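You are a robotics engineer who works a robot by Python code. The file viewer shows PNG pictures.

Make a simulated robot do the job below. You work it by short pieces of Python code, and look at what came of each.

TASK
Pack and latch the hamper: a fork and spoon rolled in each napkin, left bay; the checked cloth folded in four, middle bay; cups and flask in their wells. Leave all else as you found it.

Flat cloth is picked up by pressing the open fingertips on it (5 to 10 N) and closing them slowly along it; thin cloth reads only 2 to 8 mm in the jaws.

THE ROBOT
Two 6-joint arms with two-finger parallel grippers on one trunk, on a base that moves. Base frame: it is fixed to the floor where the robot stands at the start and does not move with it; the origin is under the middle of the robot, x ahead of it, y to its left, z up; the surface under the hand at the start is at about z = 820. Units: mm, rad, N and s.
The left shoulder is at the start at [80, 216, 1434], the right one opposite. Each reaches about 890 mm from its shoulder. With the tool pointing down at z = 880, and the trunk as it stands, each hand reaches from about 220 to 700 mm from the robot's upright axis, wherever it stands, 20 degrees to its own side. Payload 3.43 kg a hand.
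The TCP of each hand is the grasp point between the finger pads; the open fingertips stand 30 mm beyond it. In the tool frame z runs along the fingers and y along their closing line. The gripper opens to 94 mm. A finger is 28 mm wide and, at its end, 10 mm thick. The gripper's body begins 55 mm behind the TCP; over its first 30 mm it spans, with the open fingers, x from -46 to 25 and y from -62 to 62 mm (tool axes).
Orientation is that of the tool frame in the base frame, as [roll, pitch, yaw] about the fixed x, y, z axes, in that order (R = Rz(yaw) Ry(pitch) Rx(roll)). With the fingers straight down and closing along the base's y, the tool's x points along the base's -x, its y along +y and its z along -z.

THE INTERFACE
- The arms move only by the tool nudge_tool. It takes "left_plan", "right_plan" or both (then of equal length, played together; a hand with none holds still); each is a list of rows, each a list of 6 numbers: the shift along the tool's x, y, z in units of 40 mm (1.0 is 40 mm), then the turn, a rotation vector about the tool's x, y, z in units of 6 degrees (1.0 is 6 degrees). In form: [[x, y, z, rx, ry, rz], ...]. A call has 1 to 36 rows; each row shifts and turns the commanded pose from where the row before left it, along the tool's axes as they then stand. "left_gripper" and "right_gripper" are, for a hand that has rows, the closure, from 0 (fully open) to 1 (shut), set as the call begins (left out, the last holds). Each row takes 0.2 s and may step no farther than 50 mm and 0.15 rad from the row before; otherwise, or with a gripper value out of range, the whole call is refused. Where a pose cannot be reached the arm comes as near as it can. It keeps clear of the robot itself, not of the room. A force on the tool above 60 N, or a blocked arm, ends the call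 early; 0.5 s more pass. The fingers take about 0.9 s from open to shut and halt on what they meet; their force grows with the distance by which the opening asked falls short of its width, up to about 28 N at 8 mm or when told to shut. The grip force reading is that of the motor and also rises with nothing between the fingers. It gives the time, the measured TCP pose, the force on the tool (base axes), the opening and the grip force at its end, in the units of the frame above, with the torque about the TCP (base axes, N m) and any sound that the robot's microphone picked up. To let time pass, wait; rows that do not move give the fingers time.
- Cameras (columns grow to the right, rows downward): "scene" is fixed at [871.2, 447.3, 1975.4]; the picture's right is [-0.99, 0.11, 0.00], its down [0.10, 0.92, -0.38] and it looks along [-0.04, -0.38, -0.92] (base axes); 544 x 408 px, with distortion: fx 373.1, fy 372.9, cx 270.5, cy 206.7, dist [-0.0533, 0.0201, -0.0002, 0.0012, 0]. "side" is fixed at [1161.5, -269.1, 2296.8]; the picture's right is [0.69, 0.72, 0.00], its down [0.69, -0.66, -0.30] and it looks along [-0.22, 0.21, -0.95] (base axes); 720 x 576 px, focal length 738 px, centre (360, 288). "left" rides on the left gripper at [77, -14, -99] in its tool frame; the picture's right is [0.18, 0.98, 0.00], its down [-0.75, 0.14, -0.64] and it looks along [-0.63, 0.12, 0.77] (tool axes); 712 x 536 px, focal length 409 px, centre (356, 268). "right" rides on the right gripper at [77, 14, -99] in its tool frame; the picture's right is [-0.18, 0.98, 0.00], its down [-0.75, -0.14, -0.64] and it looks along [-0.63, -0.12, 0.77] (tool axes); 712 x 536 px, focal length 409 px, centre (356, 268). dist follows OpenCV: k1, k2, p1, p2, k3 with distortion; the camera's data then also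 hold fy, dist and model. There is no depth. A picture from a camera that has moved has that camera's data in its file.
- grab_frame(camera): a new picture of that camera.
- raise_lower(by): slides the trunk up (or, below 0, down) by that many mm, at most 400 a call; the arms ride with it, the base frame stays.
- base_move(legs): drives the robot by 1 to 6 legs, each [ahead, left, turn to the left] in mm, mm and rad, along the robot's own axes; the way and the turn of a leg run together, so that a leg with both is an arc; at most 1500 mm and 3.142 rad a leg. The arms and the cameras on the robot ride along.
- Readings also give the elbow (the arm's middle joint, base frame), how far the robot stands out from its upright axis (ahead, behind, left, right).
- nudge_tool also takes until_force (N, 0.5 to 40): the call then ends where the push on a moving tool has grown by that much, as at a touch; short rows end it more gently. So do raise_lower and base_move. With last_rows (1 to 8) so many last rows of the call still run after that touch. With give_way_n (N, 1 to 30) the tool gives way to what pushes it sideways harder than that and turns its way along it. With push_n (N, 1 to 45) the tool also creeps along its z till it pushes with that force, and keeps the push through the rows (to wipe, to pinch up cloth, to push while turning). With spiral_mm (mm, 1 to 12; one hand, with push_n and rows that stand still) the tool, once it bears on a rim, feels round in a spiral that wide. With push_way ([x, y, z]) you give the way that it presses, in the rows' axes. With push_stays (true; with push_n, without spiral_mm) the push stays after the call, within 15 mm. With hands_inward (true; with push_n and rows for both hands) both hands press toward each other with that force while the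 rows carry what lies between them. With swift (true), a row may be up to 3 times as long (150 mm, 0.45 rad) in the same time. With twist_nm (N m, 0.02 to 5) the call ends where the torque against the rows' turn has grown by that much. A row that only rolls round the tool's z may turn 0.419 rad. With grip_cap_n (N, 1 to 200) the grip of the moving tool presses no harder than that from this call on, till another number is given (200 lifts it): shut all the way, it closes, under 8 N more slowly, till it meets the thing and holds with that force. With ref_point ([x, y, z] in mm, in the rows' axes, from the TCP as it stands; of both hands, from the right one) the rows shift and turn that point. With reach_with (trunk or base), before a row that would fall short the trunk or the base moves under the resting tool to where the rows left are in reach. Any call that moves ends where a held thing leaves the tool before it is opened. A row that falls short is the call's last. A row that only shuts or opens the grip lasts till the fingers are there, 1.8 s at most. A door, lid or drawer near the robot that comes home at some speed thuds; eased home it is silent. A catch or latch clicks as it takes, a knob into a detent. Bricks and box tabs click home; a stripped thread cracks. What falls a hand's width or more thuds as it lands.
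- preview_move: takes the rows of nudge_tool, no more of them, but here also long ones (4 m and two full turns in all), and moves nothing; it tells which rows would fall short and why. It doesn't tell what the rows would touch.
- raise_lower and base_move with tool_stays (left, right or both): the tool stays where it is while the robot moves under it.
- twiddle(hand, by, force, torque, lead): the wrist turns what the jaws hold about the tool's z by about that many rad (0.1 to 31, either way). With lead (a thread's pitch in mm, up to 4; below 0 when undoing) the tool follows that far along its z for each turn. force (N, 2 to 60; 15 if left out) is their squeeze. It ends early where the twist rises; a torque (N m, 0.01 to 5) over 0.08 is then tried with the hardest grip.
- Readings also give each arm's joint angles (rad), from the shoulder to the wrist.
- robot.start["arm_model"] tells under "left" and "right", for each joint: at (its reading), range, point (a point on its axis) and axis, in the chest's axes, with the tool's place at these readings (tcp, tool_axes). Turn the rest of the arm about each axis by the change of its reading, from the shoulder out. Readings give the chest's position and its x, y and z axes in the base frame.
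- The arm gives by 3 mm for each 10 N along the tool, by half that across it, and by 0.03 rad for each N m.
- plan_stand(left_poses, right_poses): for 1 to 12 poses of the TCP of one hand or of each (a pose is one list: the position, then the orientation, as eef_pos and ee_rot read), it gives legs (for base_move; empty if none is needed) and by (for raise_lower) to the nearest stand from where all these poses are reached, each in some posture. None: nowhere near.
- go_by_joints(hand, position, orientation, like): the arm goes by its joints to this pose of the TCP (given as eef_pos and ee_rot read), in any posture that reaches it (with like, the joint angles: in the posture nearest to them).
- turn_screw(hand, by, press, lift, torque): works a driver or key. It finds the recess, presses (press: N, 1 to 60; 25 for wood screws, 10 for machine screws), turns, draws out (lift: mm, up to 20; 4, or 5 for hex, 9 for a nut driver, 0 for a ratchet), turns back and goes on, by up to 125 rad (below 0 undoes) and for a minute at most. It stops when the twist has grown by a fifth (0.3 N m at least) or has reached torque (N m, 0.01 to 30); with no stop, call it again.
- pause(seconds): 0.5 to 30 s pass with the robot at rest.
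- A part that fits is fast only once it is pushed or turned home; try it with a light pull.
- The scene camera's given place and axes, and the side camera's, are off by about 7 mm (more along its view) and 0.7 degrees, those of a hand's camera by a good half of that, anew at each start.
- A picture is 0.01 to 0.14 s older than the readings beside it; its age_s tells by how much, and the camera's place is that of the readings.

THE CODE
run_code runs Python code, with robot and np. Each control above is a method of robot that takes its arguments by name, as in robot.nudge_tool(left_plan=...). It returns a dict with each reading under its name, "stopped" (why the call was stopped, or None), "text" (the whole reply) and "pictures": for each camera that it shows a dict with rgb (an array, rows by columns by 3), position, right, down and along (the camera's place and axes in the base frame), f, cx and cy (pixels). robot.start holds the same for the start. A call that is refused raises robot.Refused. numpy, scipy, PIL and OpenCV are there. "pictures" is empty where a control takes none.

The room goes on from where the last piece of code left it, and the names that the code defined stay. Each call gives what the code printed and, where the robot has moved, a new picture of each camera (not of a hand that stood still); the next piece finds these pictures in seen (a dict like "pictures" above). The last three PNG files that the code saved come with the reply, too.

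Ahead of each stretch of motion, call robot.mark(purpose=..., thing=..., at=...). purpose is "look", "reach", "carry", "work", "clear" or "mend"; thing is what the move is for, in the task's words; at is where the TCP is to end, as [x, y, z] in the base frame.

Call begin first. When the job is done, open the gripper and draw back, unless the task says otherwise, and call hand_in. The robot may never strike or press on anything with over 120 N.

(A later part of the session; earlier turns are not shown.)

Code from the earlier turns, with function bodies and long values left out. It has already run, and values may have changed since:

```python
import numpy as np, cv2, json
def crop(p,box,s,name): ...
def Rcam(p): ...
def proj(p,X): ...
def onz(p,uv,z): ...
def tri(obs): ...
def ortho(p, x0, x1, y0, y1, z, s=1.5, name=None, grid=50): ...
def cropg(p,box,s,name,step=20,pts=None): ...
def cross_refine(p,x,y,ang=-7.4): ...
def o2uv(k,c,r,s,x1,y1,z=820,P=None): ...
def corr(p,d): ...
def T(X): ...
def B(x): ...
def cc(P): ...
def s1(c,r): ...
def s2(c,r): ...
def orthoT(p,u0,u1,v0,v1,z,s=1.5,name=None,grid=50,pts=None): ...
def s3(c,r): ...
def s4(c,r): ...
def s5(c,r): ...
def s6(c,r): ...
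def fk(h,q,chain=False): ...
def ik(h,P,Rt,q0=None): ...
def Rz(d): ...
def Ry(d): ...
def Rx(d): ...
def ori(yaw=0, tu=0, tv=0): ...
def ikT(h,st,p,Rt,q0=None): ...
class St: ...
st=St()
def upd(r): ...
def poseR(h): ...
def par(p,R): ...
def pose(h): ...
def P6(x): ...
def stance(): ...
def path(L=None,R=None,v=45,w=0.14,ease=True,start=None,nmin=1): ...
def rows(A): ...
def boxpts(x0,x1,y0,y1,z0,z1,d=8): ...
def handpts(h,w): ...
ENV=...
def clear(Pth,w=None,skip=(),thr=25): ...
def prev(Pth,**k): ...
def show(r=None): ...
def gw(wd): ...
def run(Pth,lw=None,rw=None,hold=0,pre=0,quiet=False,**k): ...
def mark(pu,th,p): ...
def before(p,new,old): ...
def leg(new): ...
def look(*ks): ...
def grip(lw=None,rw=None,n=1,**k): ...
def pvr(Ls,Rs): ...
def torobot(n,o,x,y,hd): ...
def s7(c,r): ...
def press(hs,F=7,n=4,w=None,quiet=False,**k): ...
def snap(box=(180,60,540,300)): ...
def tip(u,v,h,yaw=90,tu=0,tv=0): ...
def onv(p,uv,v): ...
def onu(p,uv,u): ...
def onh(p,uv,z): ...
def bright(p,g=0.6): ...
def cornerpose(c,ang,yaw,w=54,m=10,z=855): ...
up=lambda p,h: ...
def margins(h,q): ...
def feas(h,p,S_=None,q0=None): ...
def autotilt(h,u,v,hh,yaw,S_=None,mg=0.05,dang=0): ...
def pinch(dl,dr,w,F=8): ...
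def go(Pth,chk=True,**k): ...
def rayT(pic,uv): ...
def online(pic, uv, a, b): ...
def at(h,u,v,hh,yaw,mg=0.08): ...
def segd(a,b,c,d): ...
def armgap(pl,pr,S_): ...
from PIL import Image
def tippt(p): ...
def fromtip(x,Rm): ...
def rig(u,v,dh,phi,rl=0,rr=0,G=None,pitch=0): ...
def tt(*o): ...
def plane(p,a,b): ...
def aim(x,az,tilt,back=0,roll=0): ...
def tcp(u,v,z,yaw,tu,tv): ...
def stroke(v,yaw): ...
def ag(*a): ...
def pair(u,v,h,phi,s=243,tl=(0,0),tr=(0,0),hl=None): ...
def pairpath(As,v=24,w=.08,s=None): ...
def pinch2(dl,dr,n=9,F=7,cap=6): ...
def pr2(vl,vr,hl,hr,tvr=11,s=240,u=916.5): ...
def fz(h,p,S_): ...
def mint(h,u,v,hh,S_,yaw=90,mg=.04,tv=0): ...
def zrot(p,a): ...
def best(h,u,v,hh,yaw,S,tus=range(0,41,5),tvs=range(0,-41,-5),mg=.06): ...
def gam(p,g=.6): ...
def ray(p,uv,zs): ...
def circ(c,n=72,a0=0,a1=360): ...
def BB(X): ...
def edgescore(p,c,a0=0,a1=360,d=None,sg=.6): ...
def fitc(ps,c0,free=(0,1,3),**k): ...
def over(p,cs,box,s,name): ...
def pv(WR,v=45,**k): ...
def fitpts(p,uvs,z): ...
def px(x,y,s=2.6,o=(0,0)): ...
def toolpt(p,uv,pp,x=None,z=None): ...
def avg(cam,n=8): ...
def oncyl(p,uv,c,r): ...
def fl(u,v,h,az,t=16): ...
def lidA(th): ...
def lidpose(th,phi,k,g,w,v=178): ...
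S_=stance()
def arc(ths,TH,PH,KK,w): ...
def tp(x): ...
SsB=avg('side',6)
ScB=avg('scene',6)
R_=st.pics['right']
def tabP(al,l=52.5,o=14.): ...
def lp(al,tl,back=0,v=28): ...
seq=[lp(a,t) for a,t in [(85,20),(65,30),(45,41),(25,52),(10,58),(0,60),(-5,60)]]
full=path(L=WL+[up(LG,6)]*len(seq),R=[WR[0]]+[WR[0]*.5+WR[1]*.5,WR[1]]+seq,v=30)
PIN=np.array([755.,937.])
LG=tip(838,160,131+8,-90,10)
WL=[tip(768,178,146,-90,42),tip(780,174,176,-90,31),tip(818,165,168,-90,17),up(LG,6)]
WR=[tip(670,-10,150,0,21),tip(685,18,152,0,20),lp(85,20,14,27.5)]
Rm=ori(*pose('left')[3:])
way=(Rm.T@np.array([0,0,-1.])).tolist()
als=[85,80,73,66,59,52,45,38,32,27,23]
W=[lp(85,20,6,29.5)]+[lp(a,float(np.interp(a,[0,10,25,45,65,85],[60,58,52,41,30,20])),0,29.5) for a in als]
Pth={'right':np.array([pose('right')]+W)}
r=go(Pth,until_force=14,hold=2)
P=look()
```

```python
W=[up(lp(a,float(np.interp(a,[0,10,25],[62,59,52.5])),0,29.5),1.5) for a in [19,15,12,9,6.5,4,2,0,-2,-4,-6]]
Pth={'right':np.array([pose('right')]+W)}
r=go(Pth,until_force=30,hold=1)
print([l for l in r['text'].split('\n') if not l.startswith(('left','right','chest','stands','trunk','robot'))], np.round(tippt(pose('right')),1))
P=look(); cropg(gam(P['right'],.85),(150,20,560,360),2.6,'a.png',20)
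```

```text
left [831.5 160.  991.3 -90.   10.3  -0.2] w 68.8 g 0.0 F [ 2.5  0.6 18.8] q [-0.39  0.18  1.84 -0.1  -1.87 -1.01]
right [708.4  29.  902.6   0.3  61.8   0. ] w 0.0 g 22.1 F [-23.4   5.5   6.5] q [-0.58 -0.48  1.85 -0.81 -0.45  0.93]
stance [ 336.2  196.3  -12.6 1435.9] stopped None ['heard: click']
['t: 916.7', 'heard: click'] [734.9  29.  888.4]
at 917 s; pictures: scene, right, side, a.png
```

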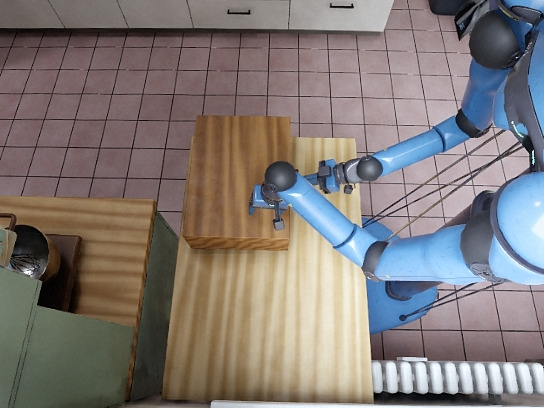

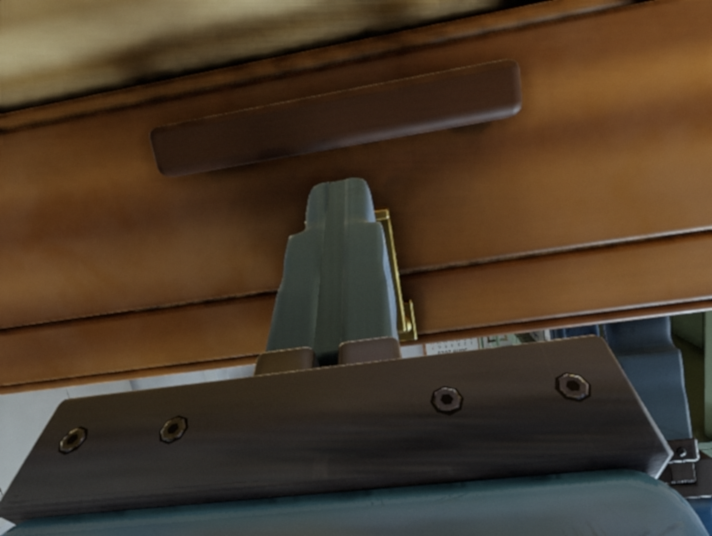

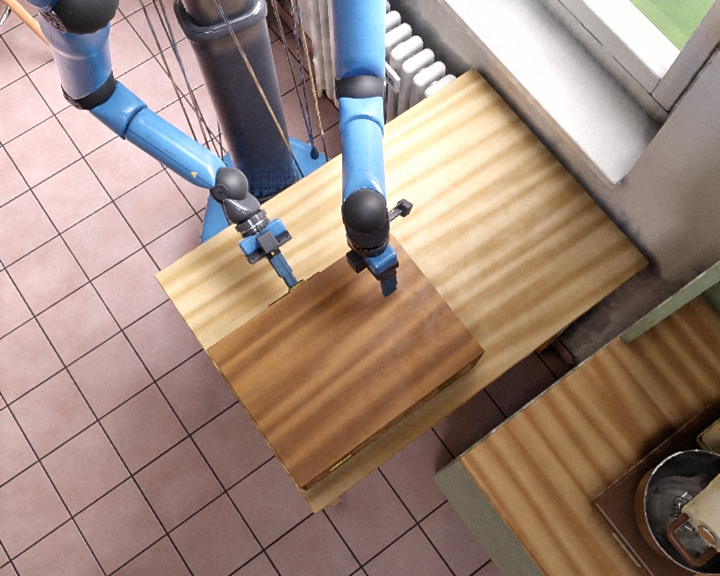

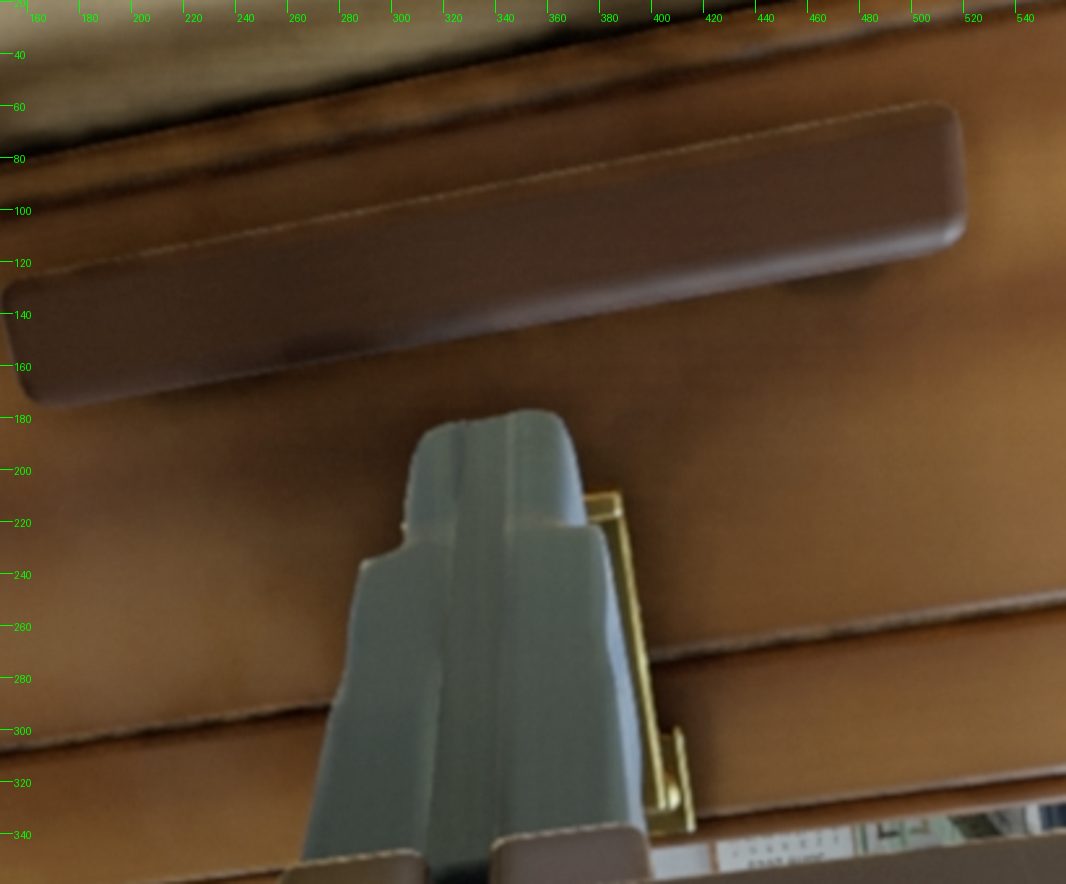

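```python
mark('clear','latch',tip(690,-40,95,0,50))
p=pose('right'); d=ori(*p[3:])[:,2]
W=[p+P6(-d*14),aim((705,12,903),0,58),aim((690,-35,915),0,52)]
Pth=path(R=W,v=14); prev(Pth,skip=('hasp',))
r=go(Pth,hold=2)
print([l for l in r['text'].split('\n') if 'heard' in l])
R_=avg('right',5); P=look('side','scene'); cropg(gam(R_,.8),(380,90,680,340),3.6,'a.png',20); cropg(avg('side',5),(262,260,322,310),16,'b.png',5)
```

```text
rows 8 | every row is in reach
clear {('right', 'finger', 'hamN'): (19, 0), ('right', 'finger', 'handle'): (10, 0), ('right', 'finger', 'catch'): (10, 0)}
left [832.3 160.  990.9 -90.    9.6  -0.1] w 69.5 g 0.0 F [-0.8  1.9 18.7] q [-0.39  0.18  1.84 -0.1  -1.89 -1.01]
right [677.5 -34.4 930.6  -0.2  52.4  -0.1] w 0.0 g 22.1 F [ 0.4  2.8 -1.9] q [-0.2  -0.59  2.09  0.02 -0.59 -0.02]
stance [ 340.7  195.7  -12.6 1435.9] stopped None []
[]
at 919 s; pictures: scene, right, side, a.png, b.png
```

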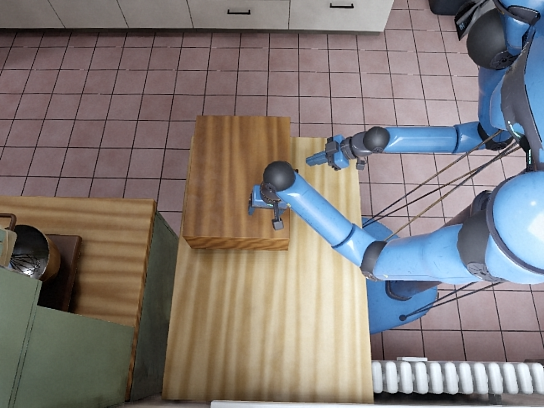

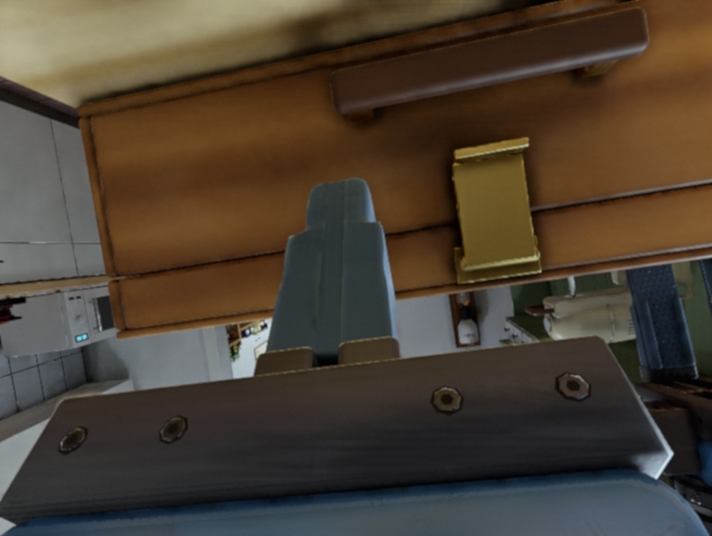

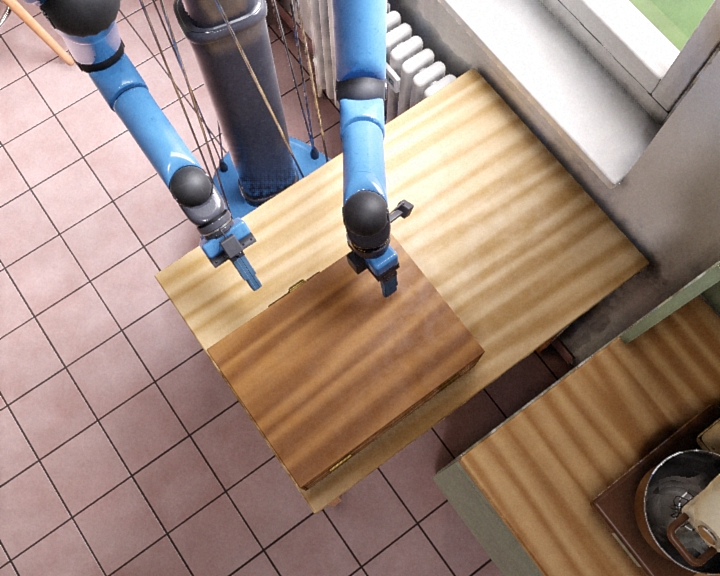

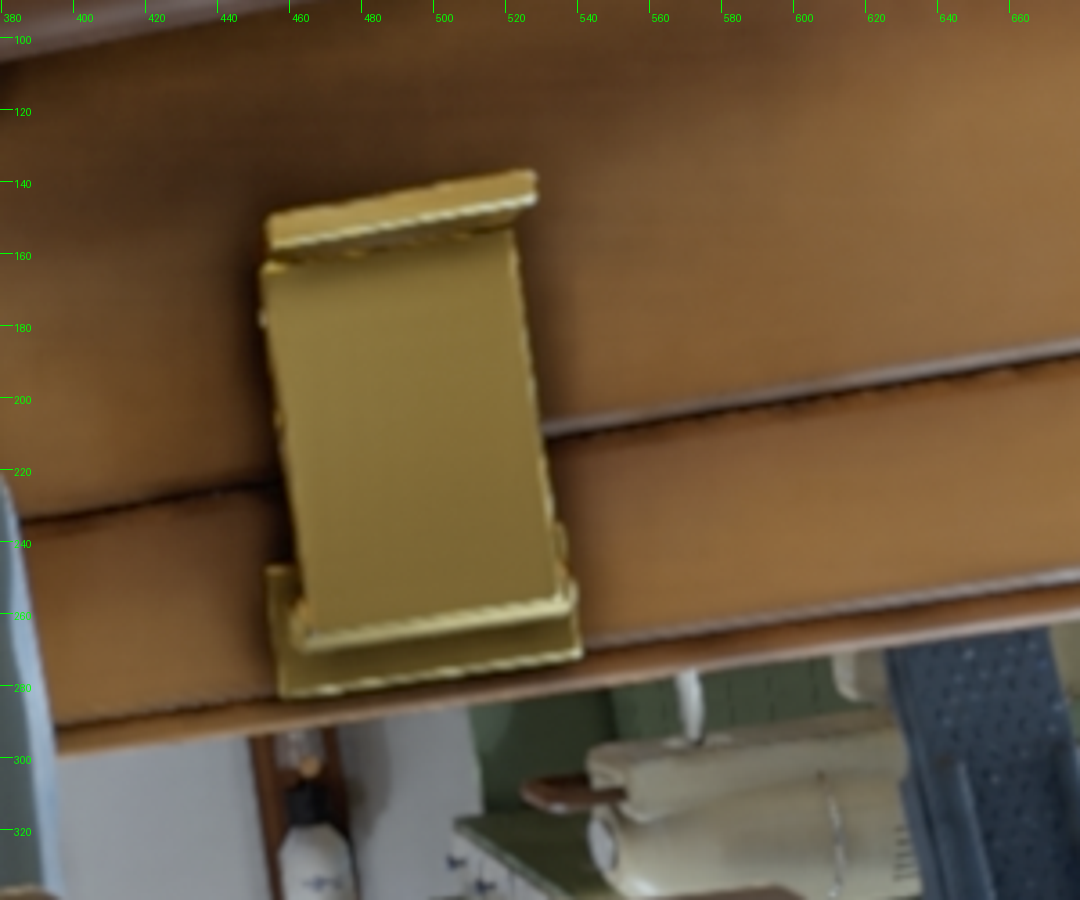

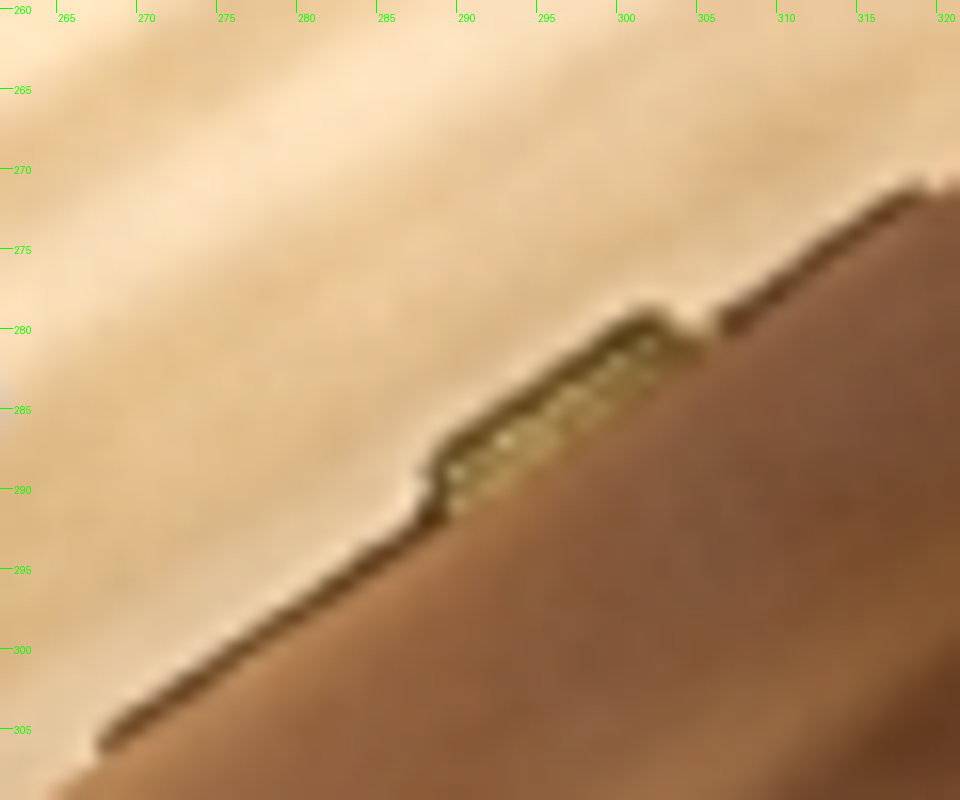

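```python
def onv(p,uv,v):
    o=T(p['position']); d=T(ray(p,uv)); return np.round(o+d*(v-o[1])/d[1],1)
def onu(p,uv,u):
    o=T(p['position']); d=T(ray(p,uv)); return np.round(o+d*(u-o[0])/d[0],1)
q=lambda x,y: px(x,y,3.6,(380,90))
print('base plate',onu(R_,q(282,695),757.5),onu(R_,q(582,655),757.5))
for nm,a,b in [('flap top',q(306,645),q(557,600)),('flap bottom',q(268,275),q(513,235)),('tab tip',q(270,247),q(538,203))]:
    best=min(np.arange(725,760,.25),key=lambda u:abs(onu(R_,b,u)[1]-onu(R_,a,u)[1]-30)); print(nm,'by width 30:',best,onu(R_,a,best),onu(R_,b,best),'| by v',onv(R_,a,9.7),onv(R_,b,39.7))
cropg(gam(R_,.7),(440,125,550,295),6.5,'a.png',10)
```

```text
base plate [757.5   6.9 949.5] [757.5  47.2 949.8]
flap top by width 30: 734.25 [734.2   7.9 941.4] [734.2  37.9 940.3] | by v [747.3   9.7 942.4] [740.3  39.7 940.8]
flap bottom by width 30: 741.0 [741.   10.7 894.9] [741.   40.7 895.2] | by v [734.4   9.7 896. ] [737.8  39.7 895.7]
tab tip by width 30: 725.25 [725.2   9.  894.4] [725.2  39.  894.8] | by v [729.8   9.7 893.6] [727.3  39.7 894.4]
at 919 s; pictures: a.png
```

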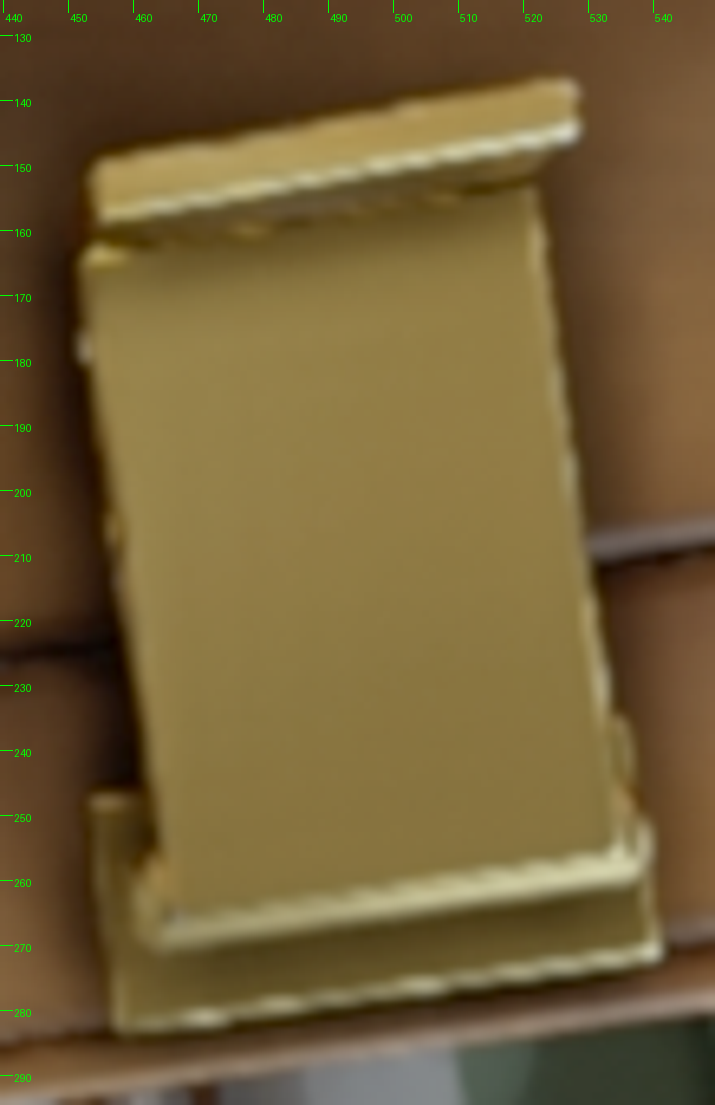

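```python
S_=stance()
W=[up(pose('left'),14),tip(795,160,166,-90,12,-10),tip(745,150,162,-90,4,-27)]
print([fz('left',p,S_) for p in W],ag(W[-1],pose('right'),S_))
Pth=path(L=W,v=22); prev(Pth,skip=('hasp',))
mark('clear','lid',W[-1])
r=go(Pth,hold=2)
if r:
    print([l for l in r['text'].split('\n') if 'heard' in l])
    L_=avg('left',6); c=proj(L_,B((748,42,915)))[0]; print(c)
    cropg(gam(L_,.75),(int(c[0]-60),int(c[1]-65),int(c[0]+60),int(c[1]+65)),8,'a.png',10)
    ScC=avg('scene',6); cropg(ScC,(280,162,310,202),22,'b.png',5)
```

```text
[(0.0, 0.08, 4), (0.0, 0.14, 4), (0.0, 0.23, 4)] (318.0, 0.0, 0.0, 0.23, 0.47, -0.21, -0.99)
rows 7 | every row is in reach
clear {('left', 'finger', 'lid'): (2, 0)}
left [ 743.2  163.9 1000.9  -90.     4.6  -27.1] w 70.2 g 0.0 F [ 1.8 -0.9  0.1] q [-0.25 -0.12  2.16  0.39 -1.74 -1.  ]
right [678.7 -34.7 930.   -0.3  52.3  -0.2] w 0.0 g 21.9 F [ 0.9  1.8 -1.7] q [-0.2  -0.59  2.09  0.01 -0.59 -0.01]
stance [ 342.5  195.   -12.6 1435.9] stopped None []
[]
[329.1416564  213.88883134]
at 921 s; pictures: scene, left, side, a.png, b.png
```

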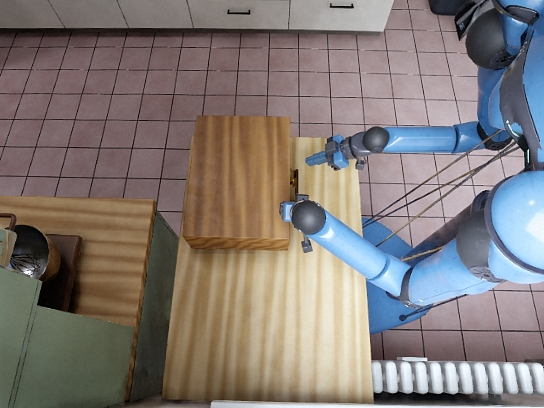

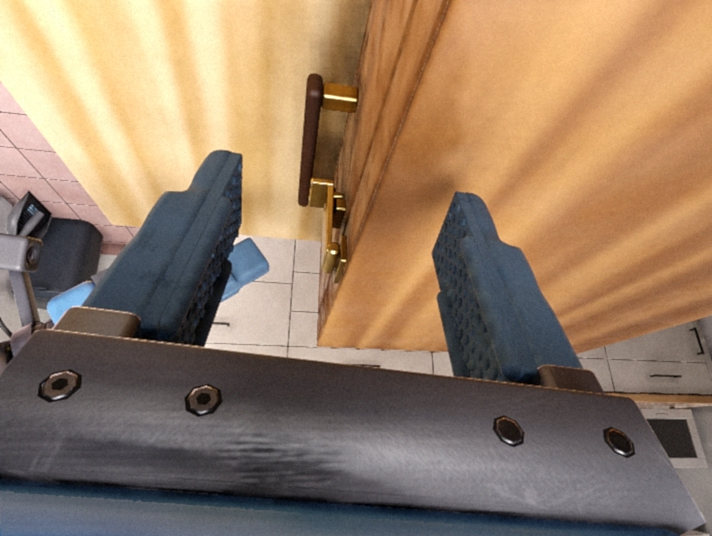

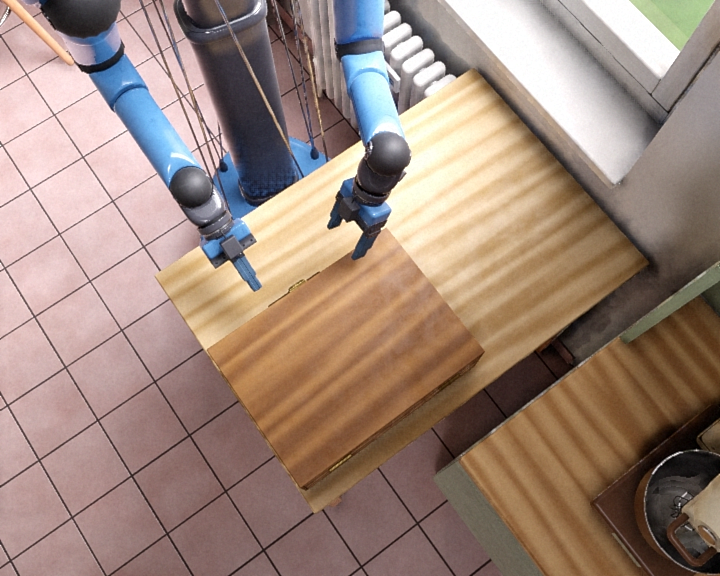

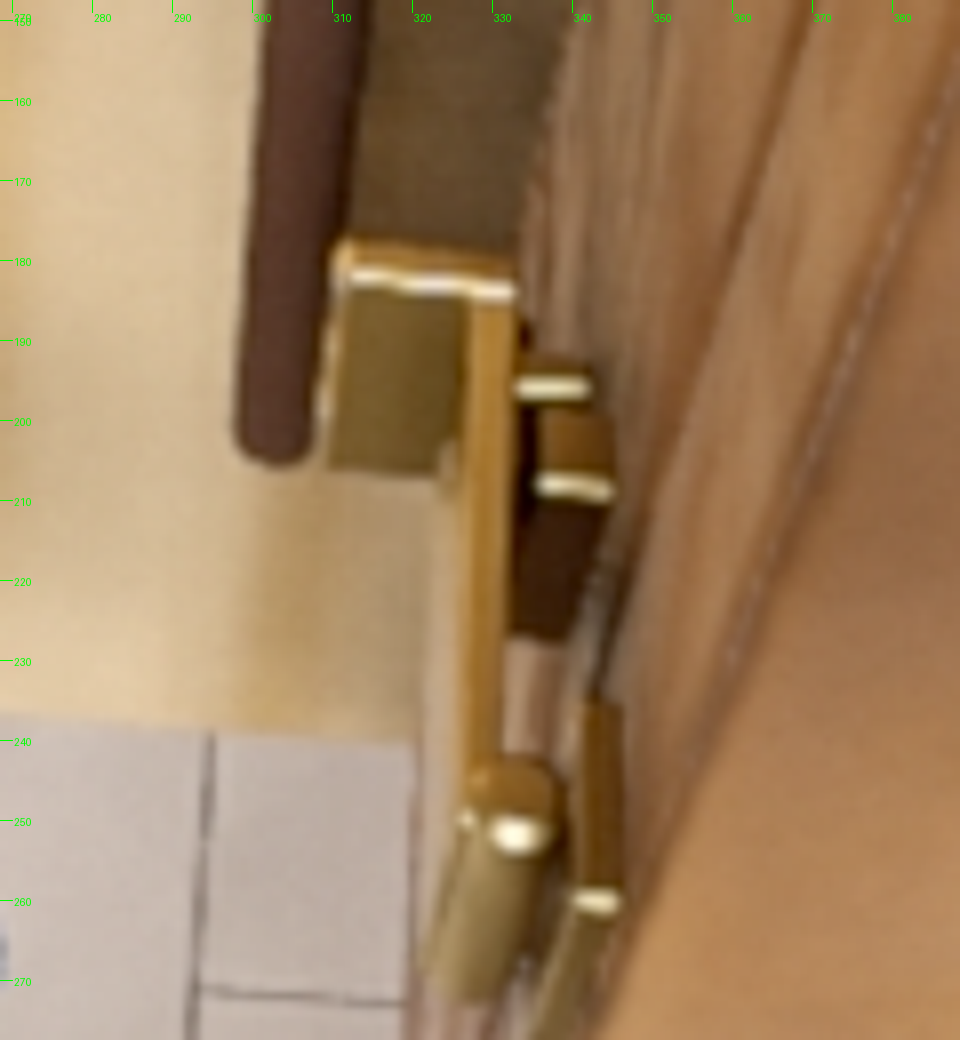

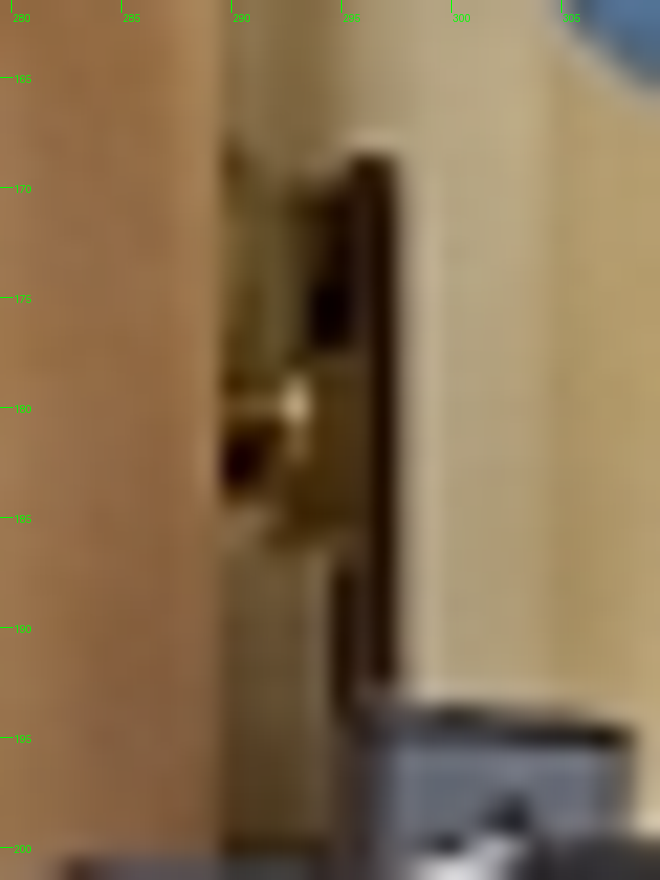

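```python
WL=[tip(715,205,172,-86,10,-22),tip(680,290,172,-80,20,-10)]
WR=[aim((668,-42,935),0,47),aim((650,-52,965),0,40)]
Pth=path(L=WL,R=WR,v=28); prev(Pth,w={'left':94,'right':94},skip=('hasp',))
mark('clear','hamper',WR[-1])
r=go(Pth,lw=94,rw=94,hold=2)
P=look()
Image.fromarray(P['side']['rgb']).resize((1080,864),Image.BICUBIC).save('a.png')
orthoT(P['side'],700,1130,-230,290,955,1.8,'b.png',50)
```

```text
rows 7 | every row is in reach
clear {('left', 'finger', 'lid'): (21, 0)}
left [ 670.   295.1 1019.8  -80.2   19.9  -10.2] w 94.0 g 0.1 F [-1.1  0.6 -0.4] q [-0.19 -0.55  2.56  0.03 -1.63 -1.02]
right [630.5 -52.6 987.5   0.1  39.7   0.2] w 93.6 g 0.0 F [-0.1  1.2 -1. ] q [-0.05 -0.66  2.4   0.12 -1.06 -0.19]
stance [ 342.5  195.   -12.6 1435.9] stopped None []
at 923 s; pictures: scene, right, left, side, a.png, b.png
```

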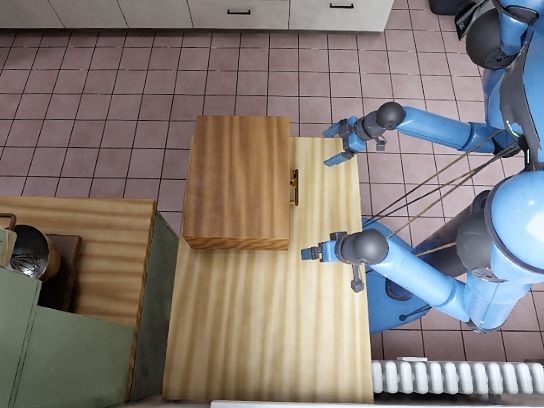

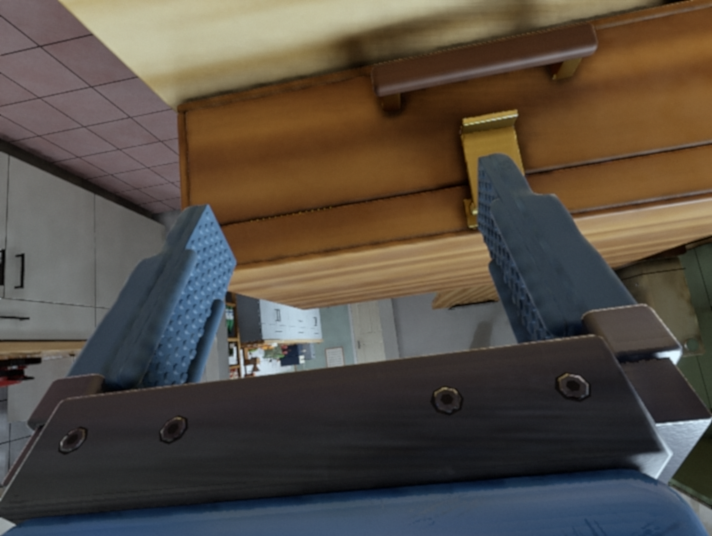

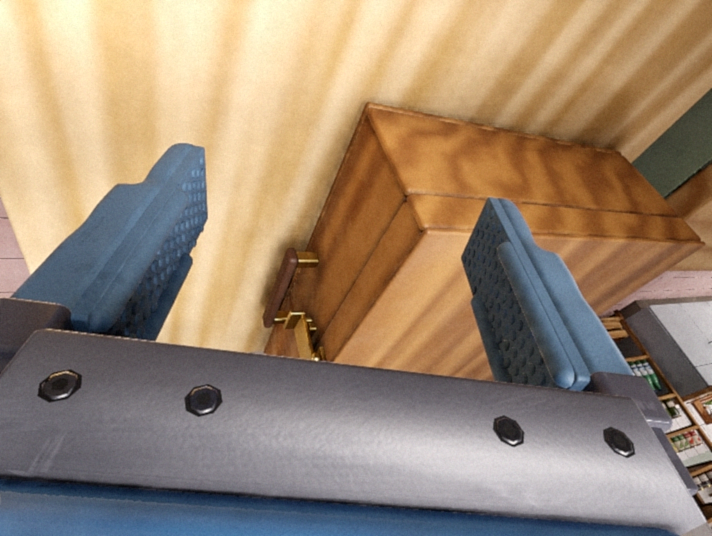

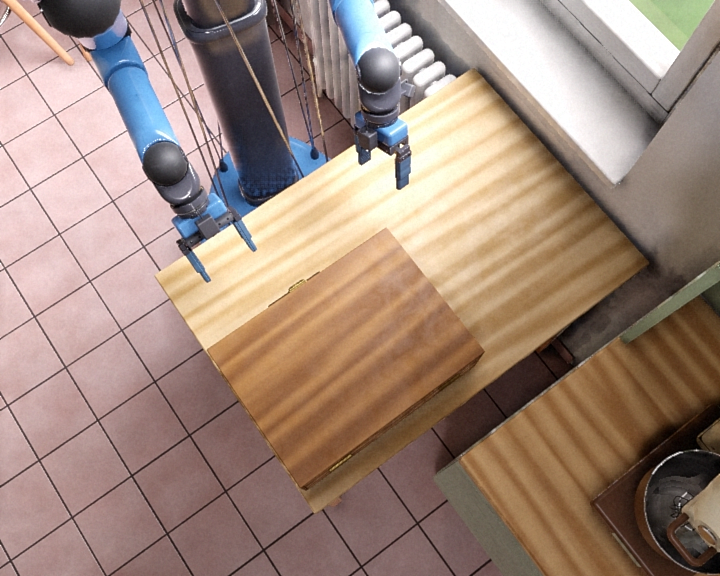

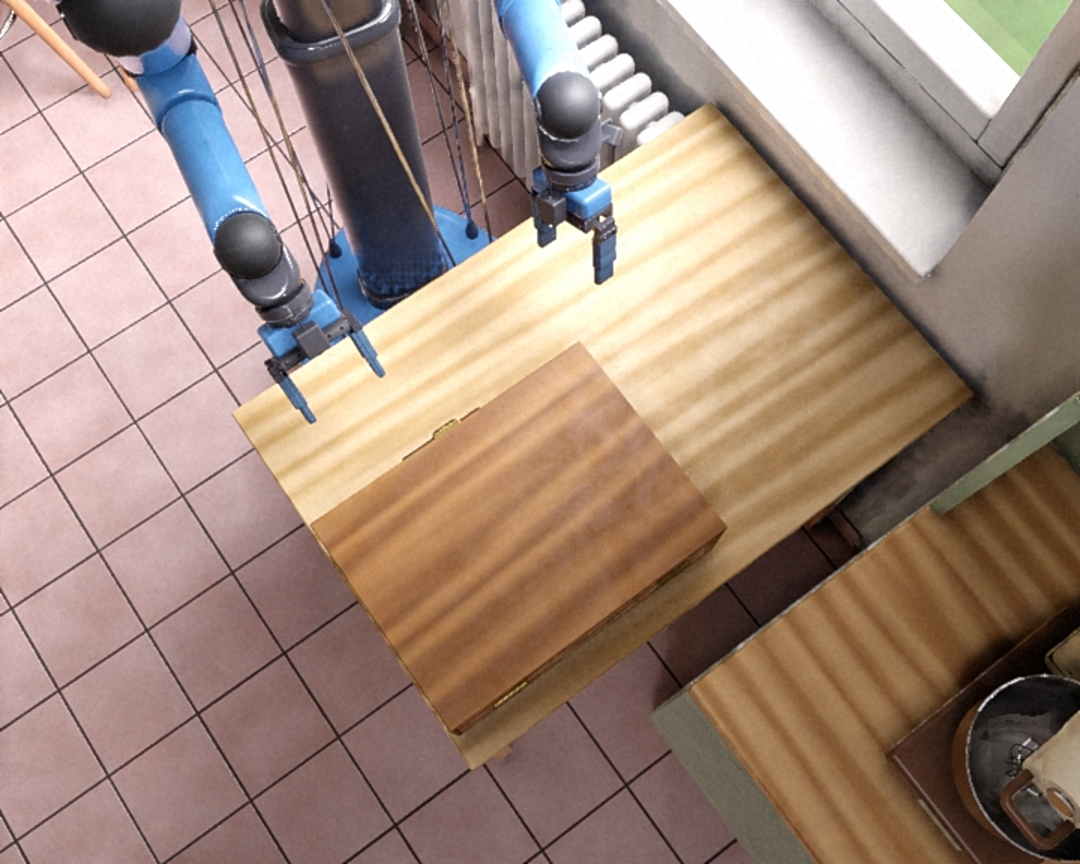

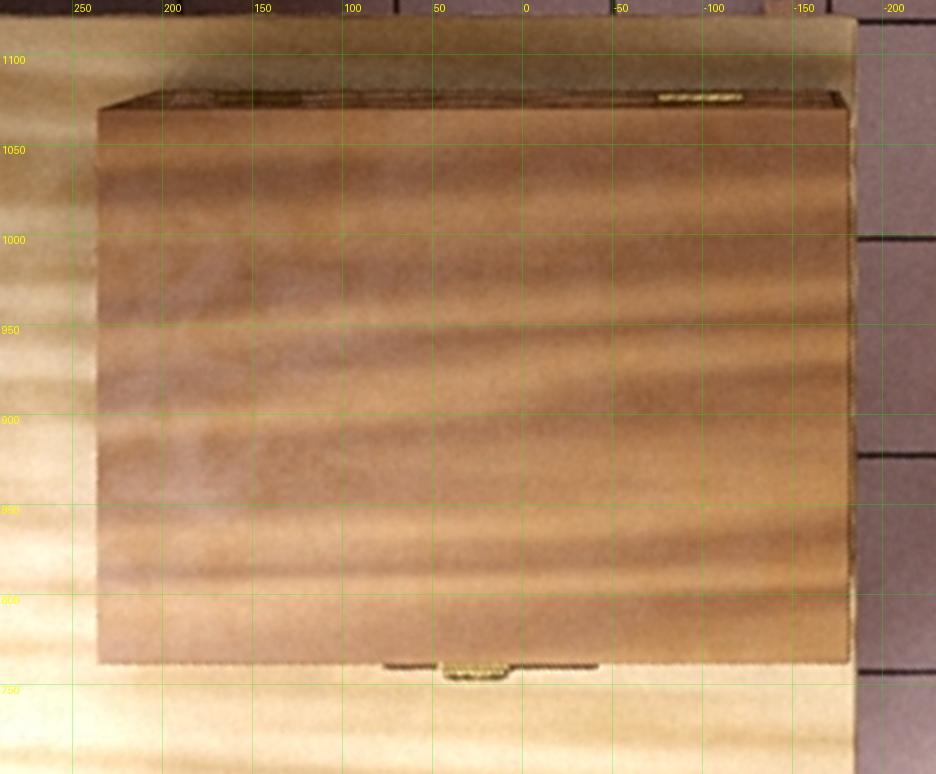

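Request:
hand_in()

```text
Handed in.
```

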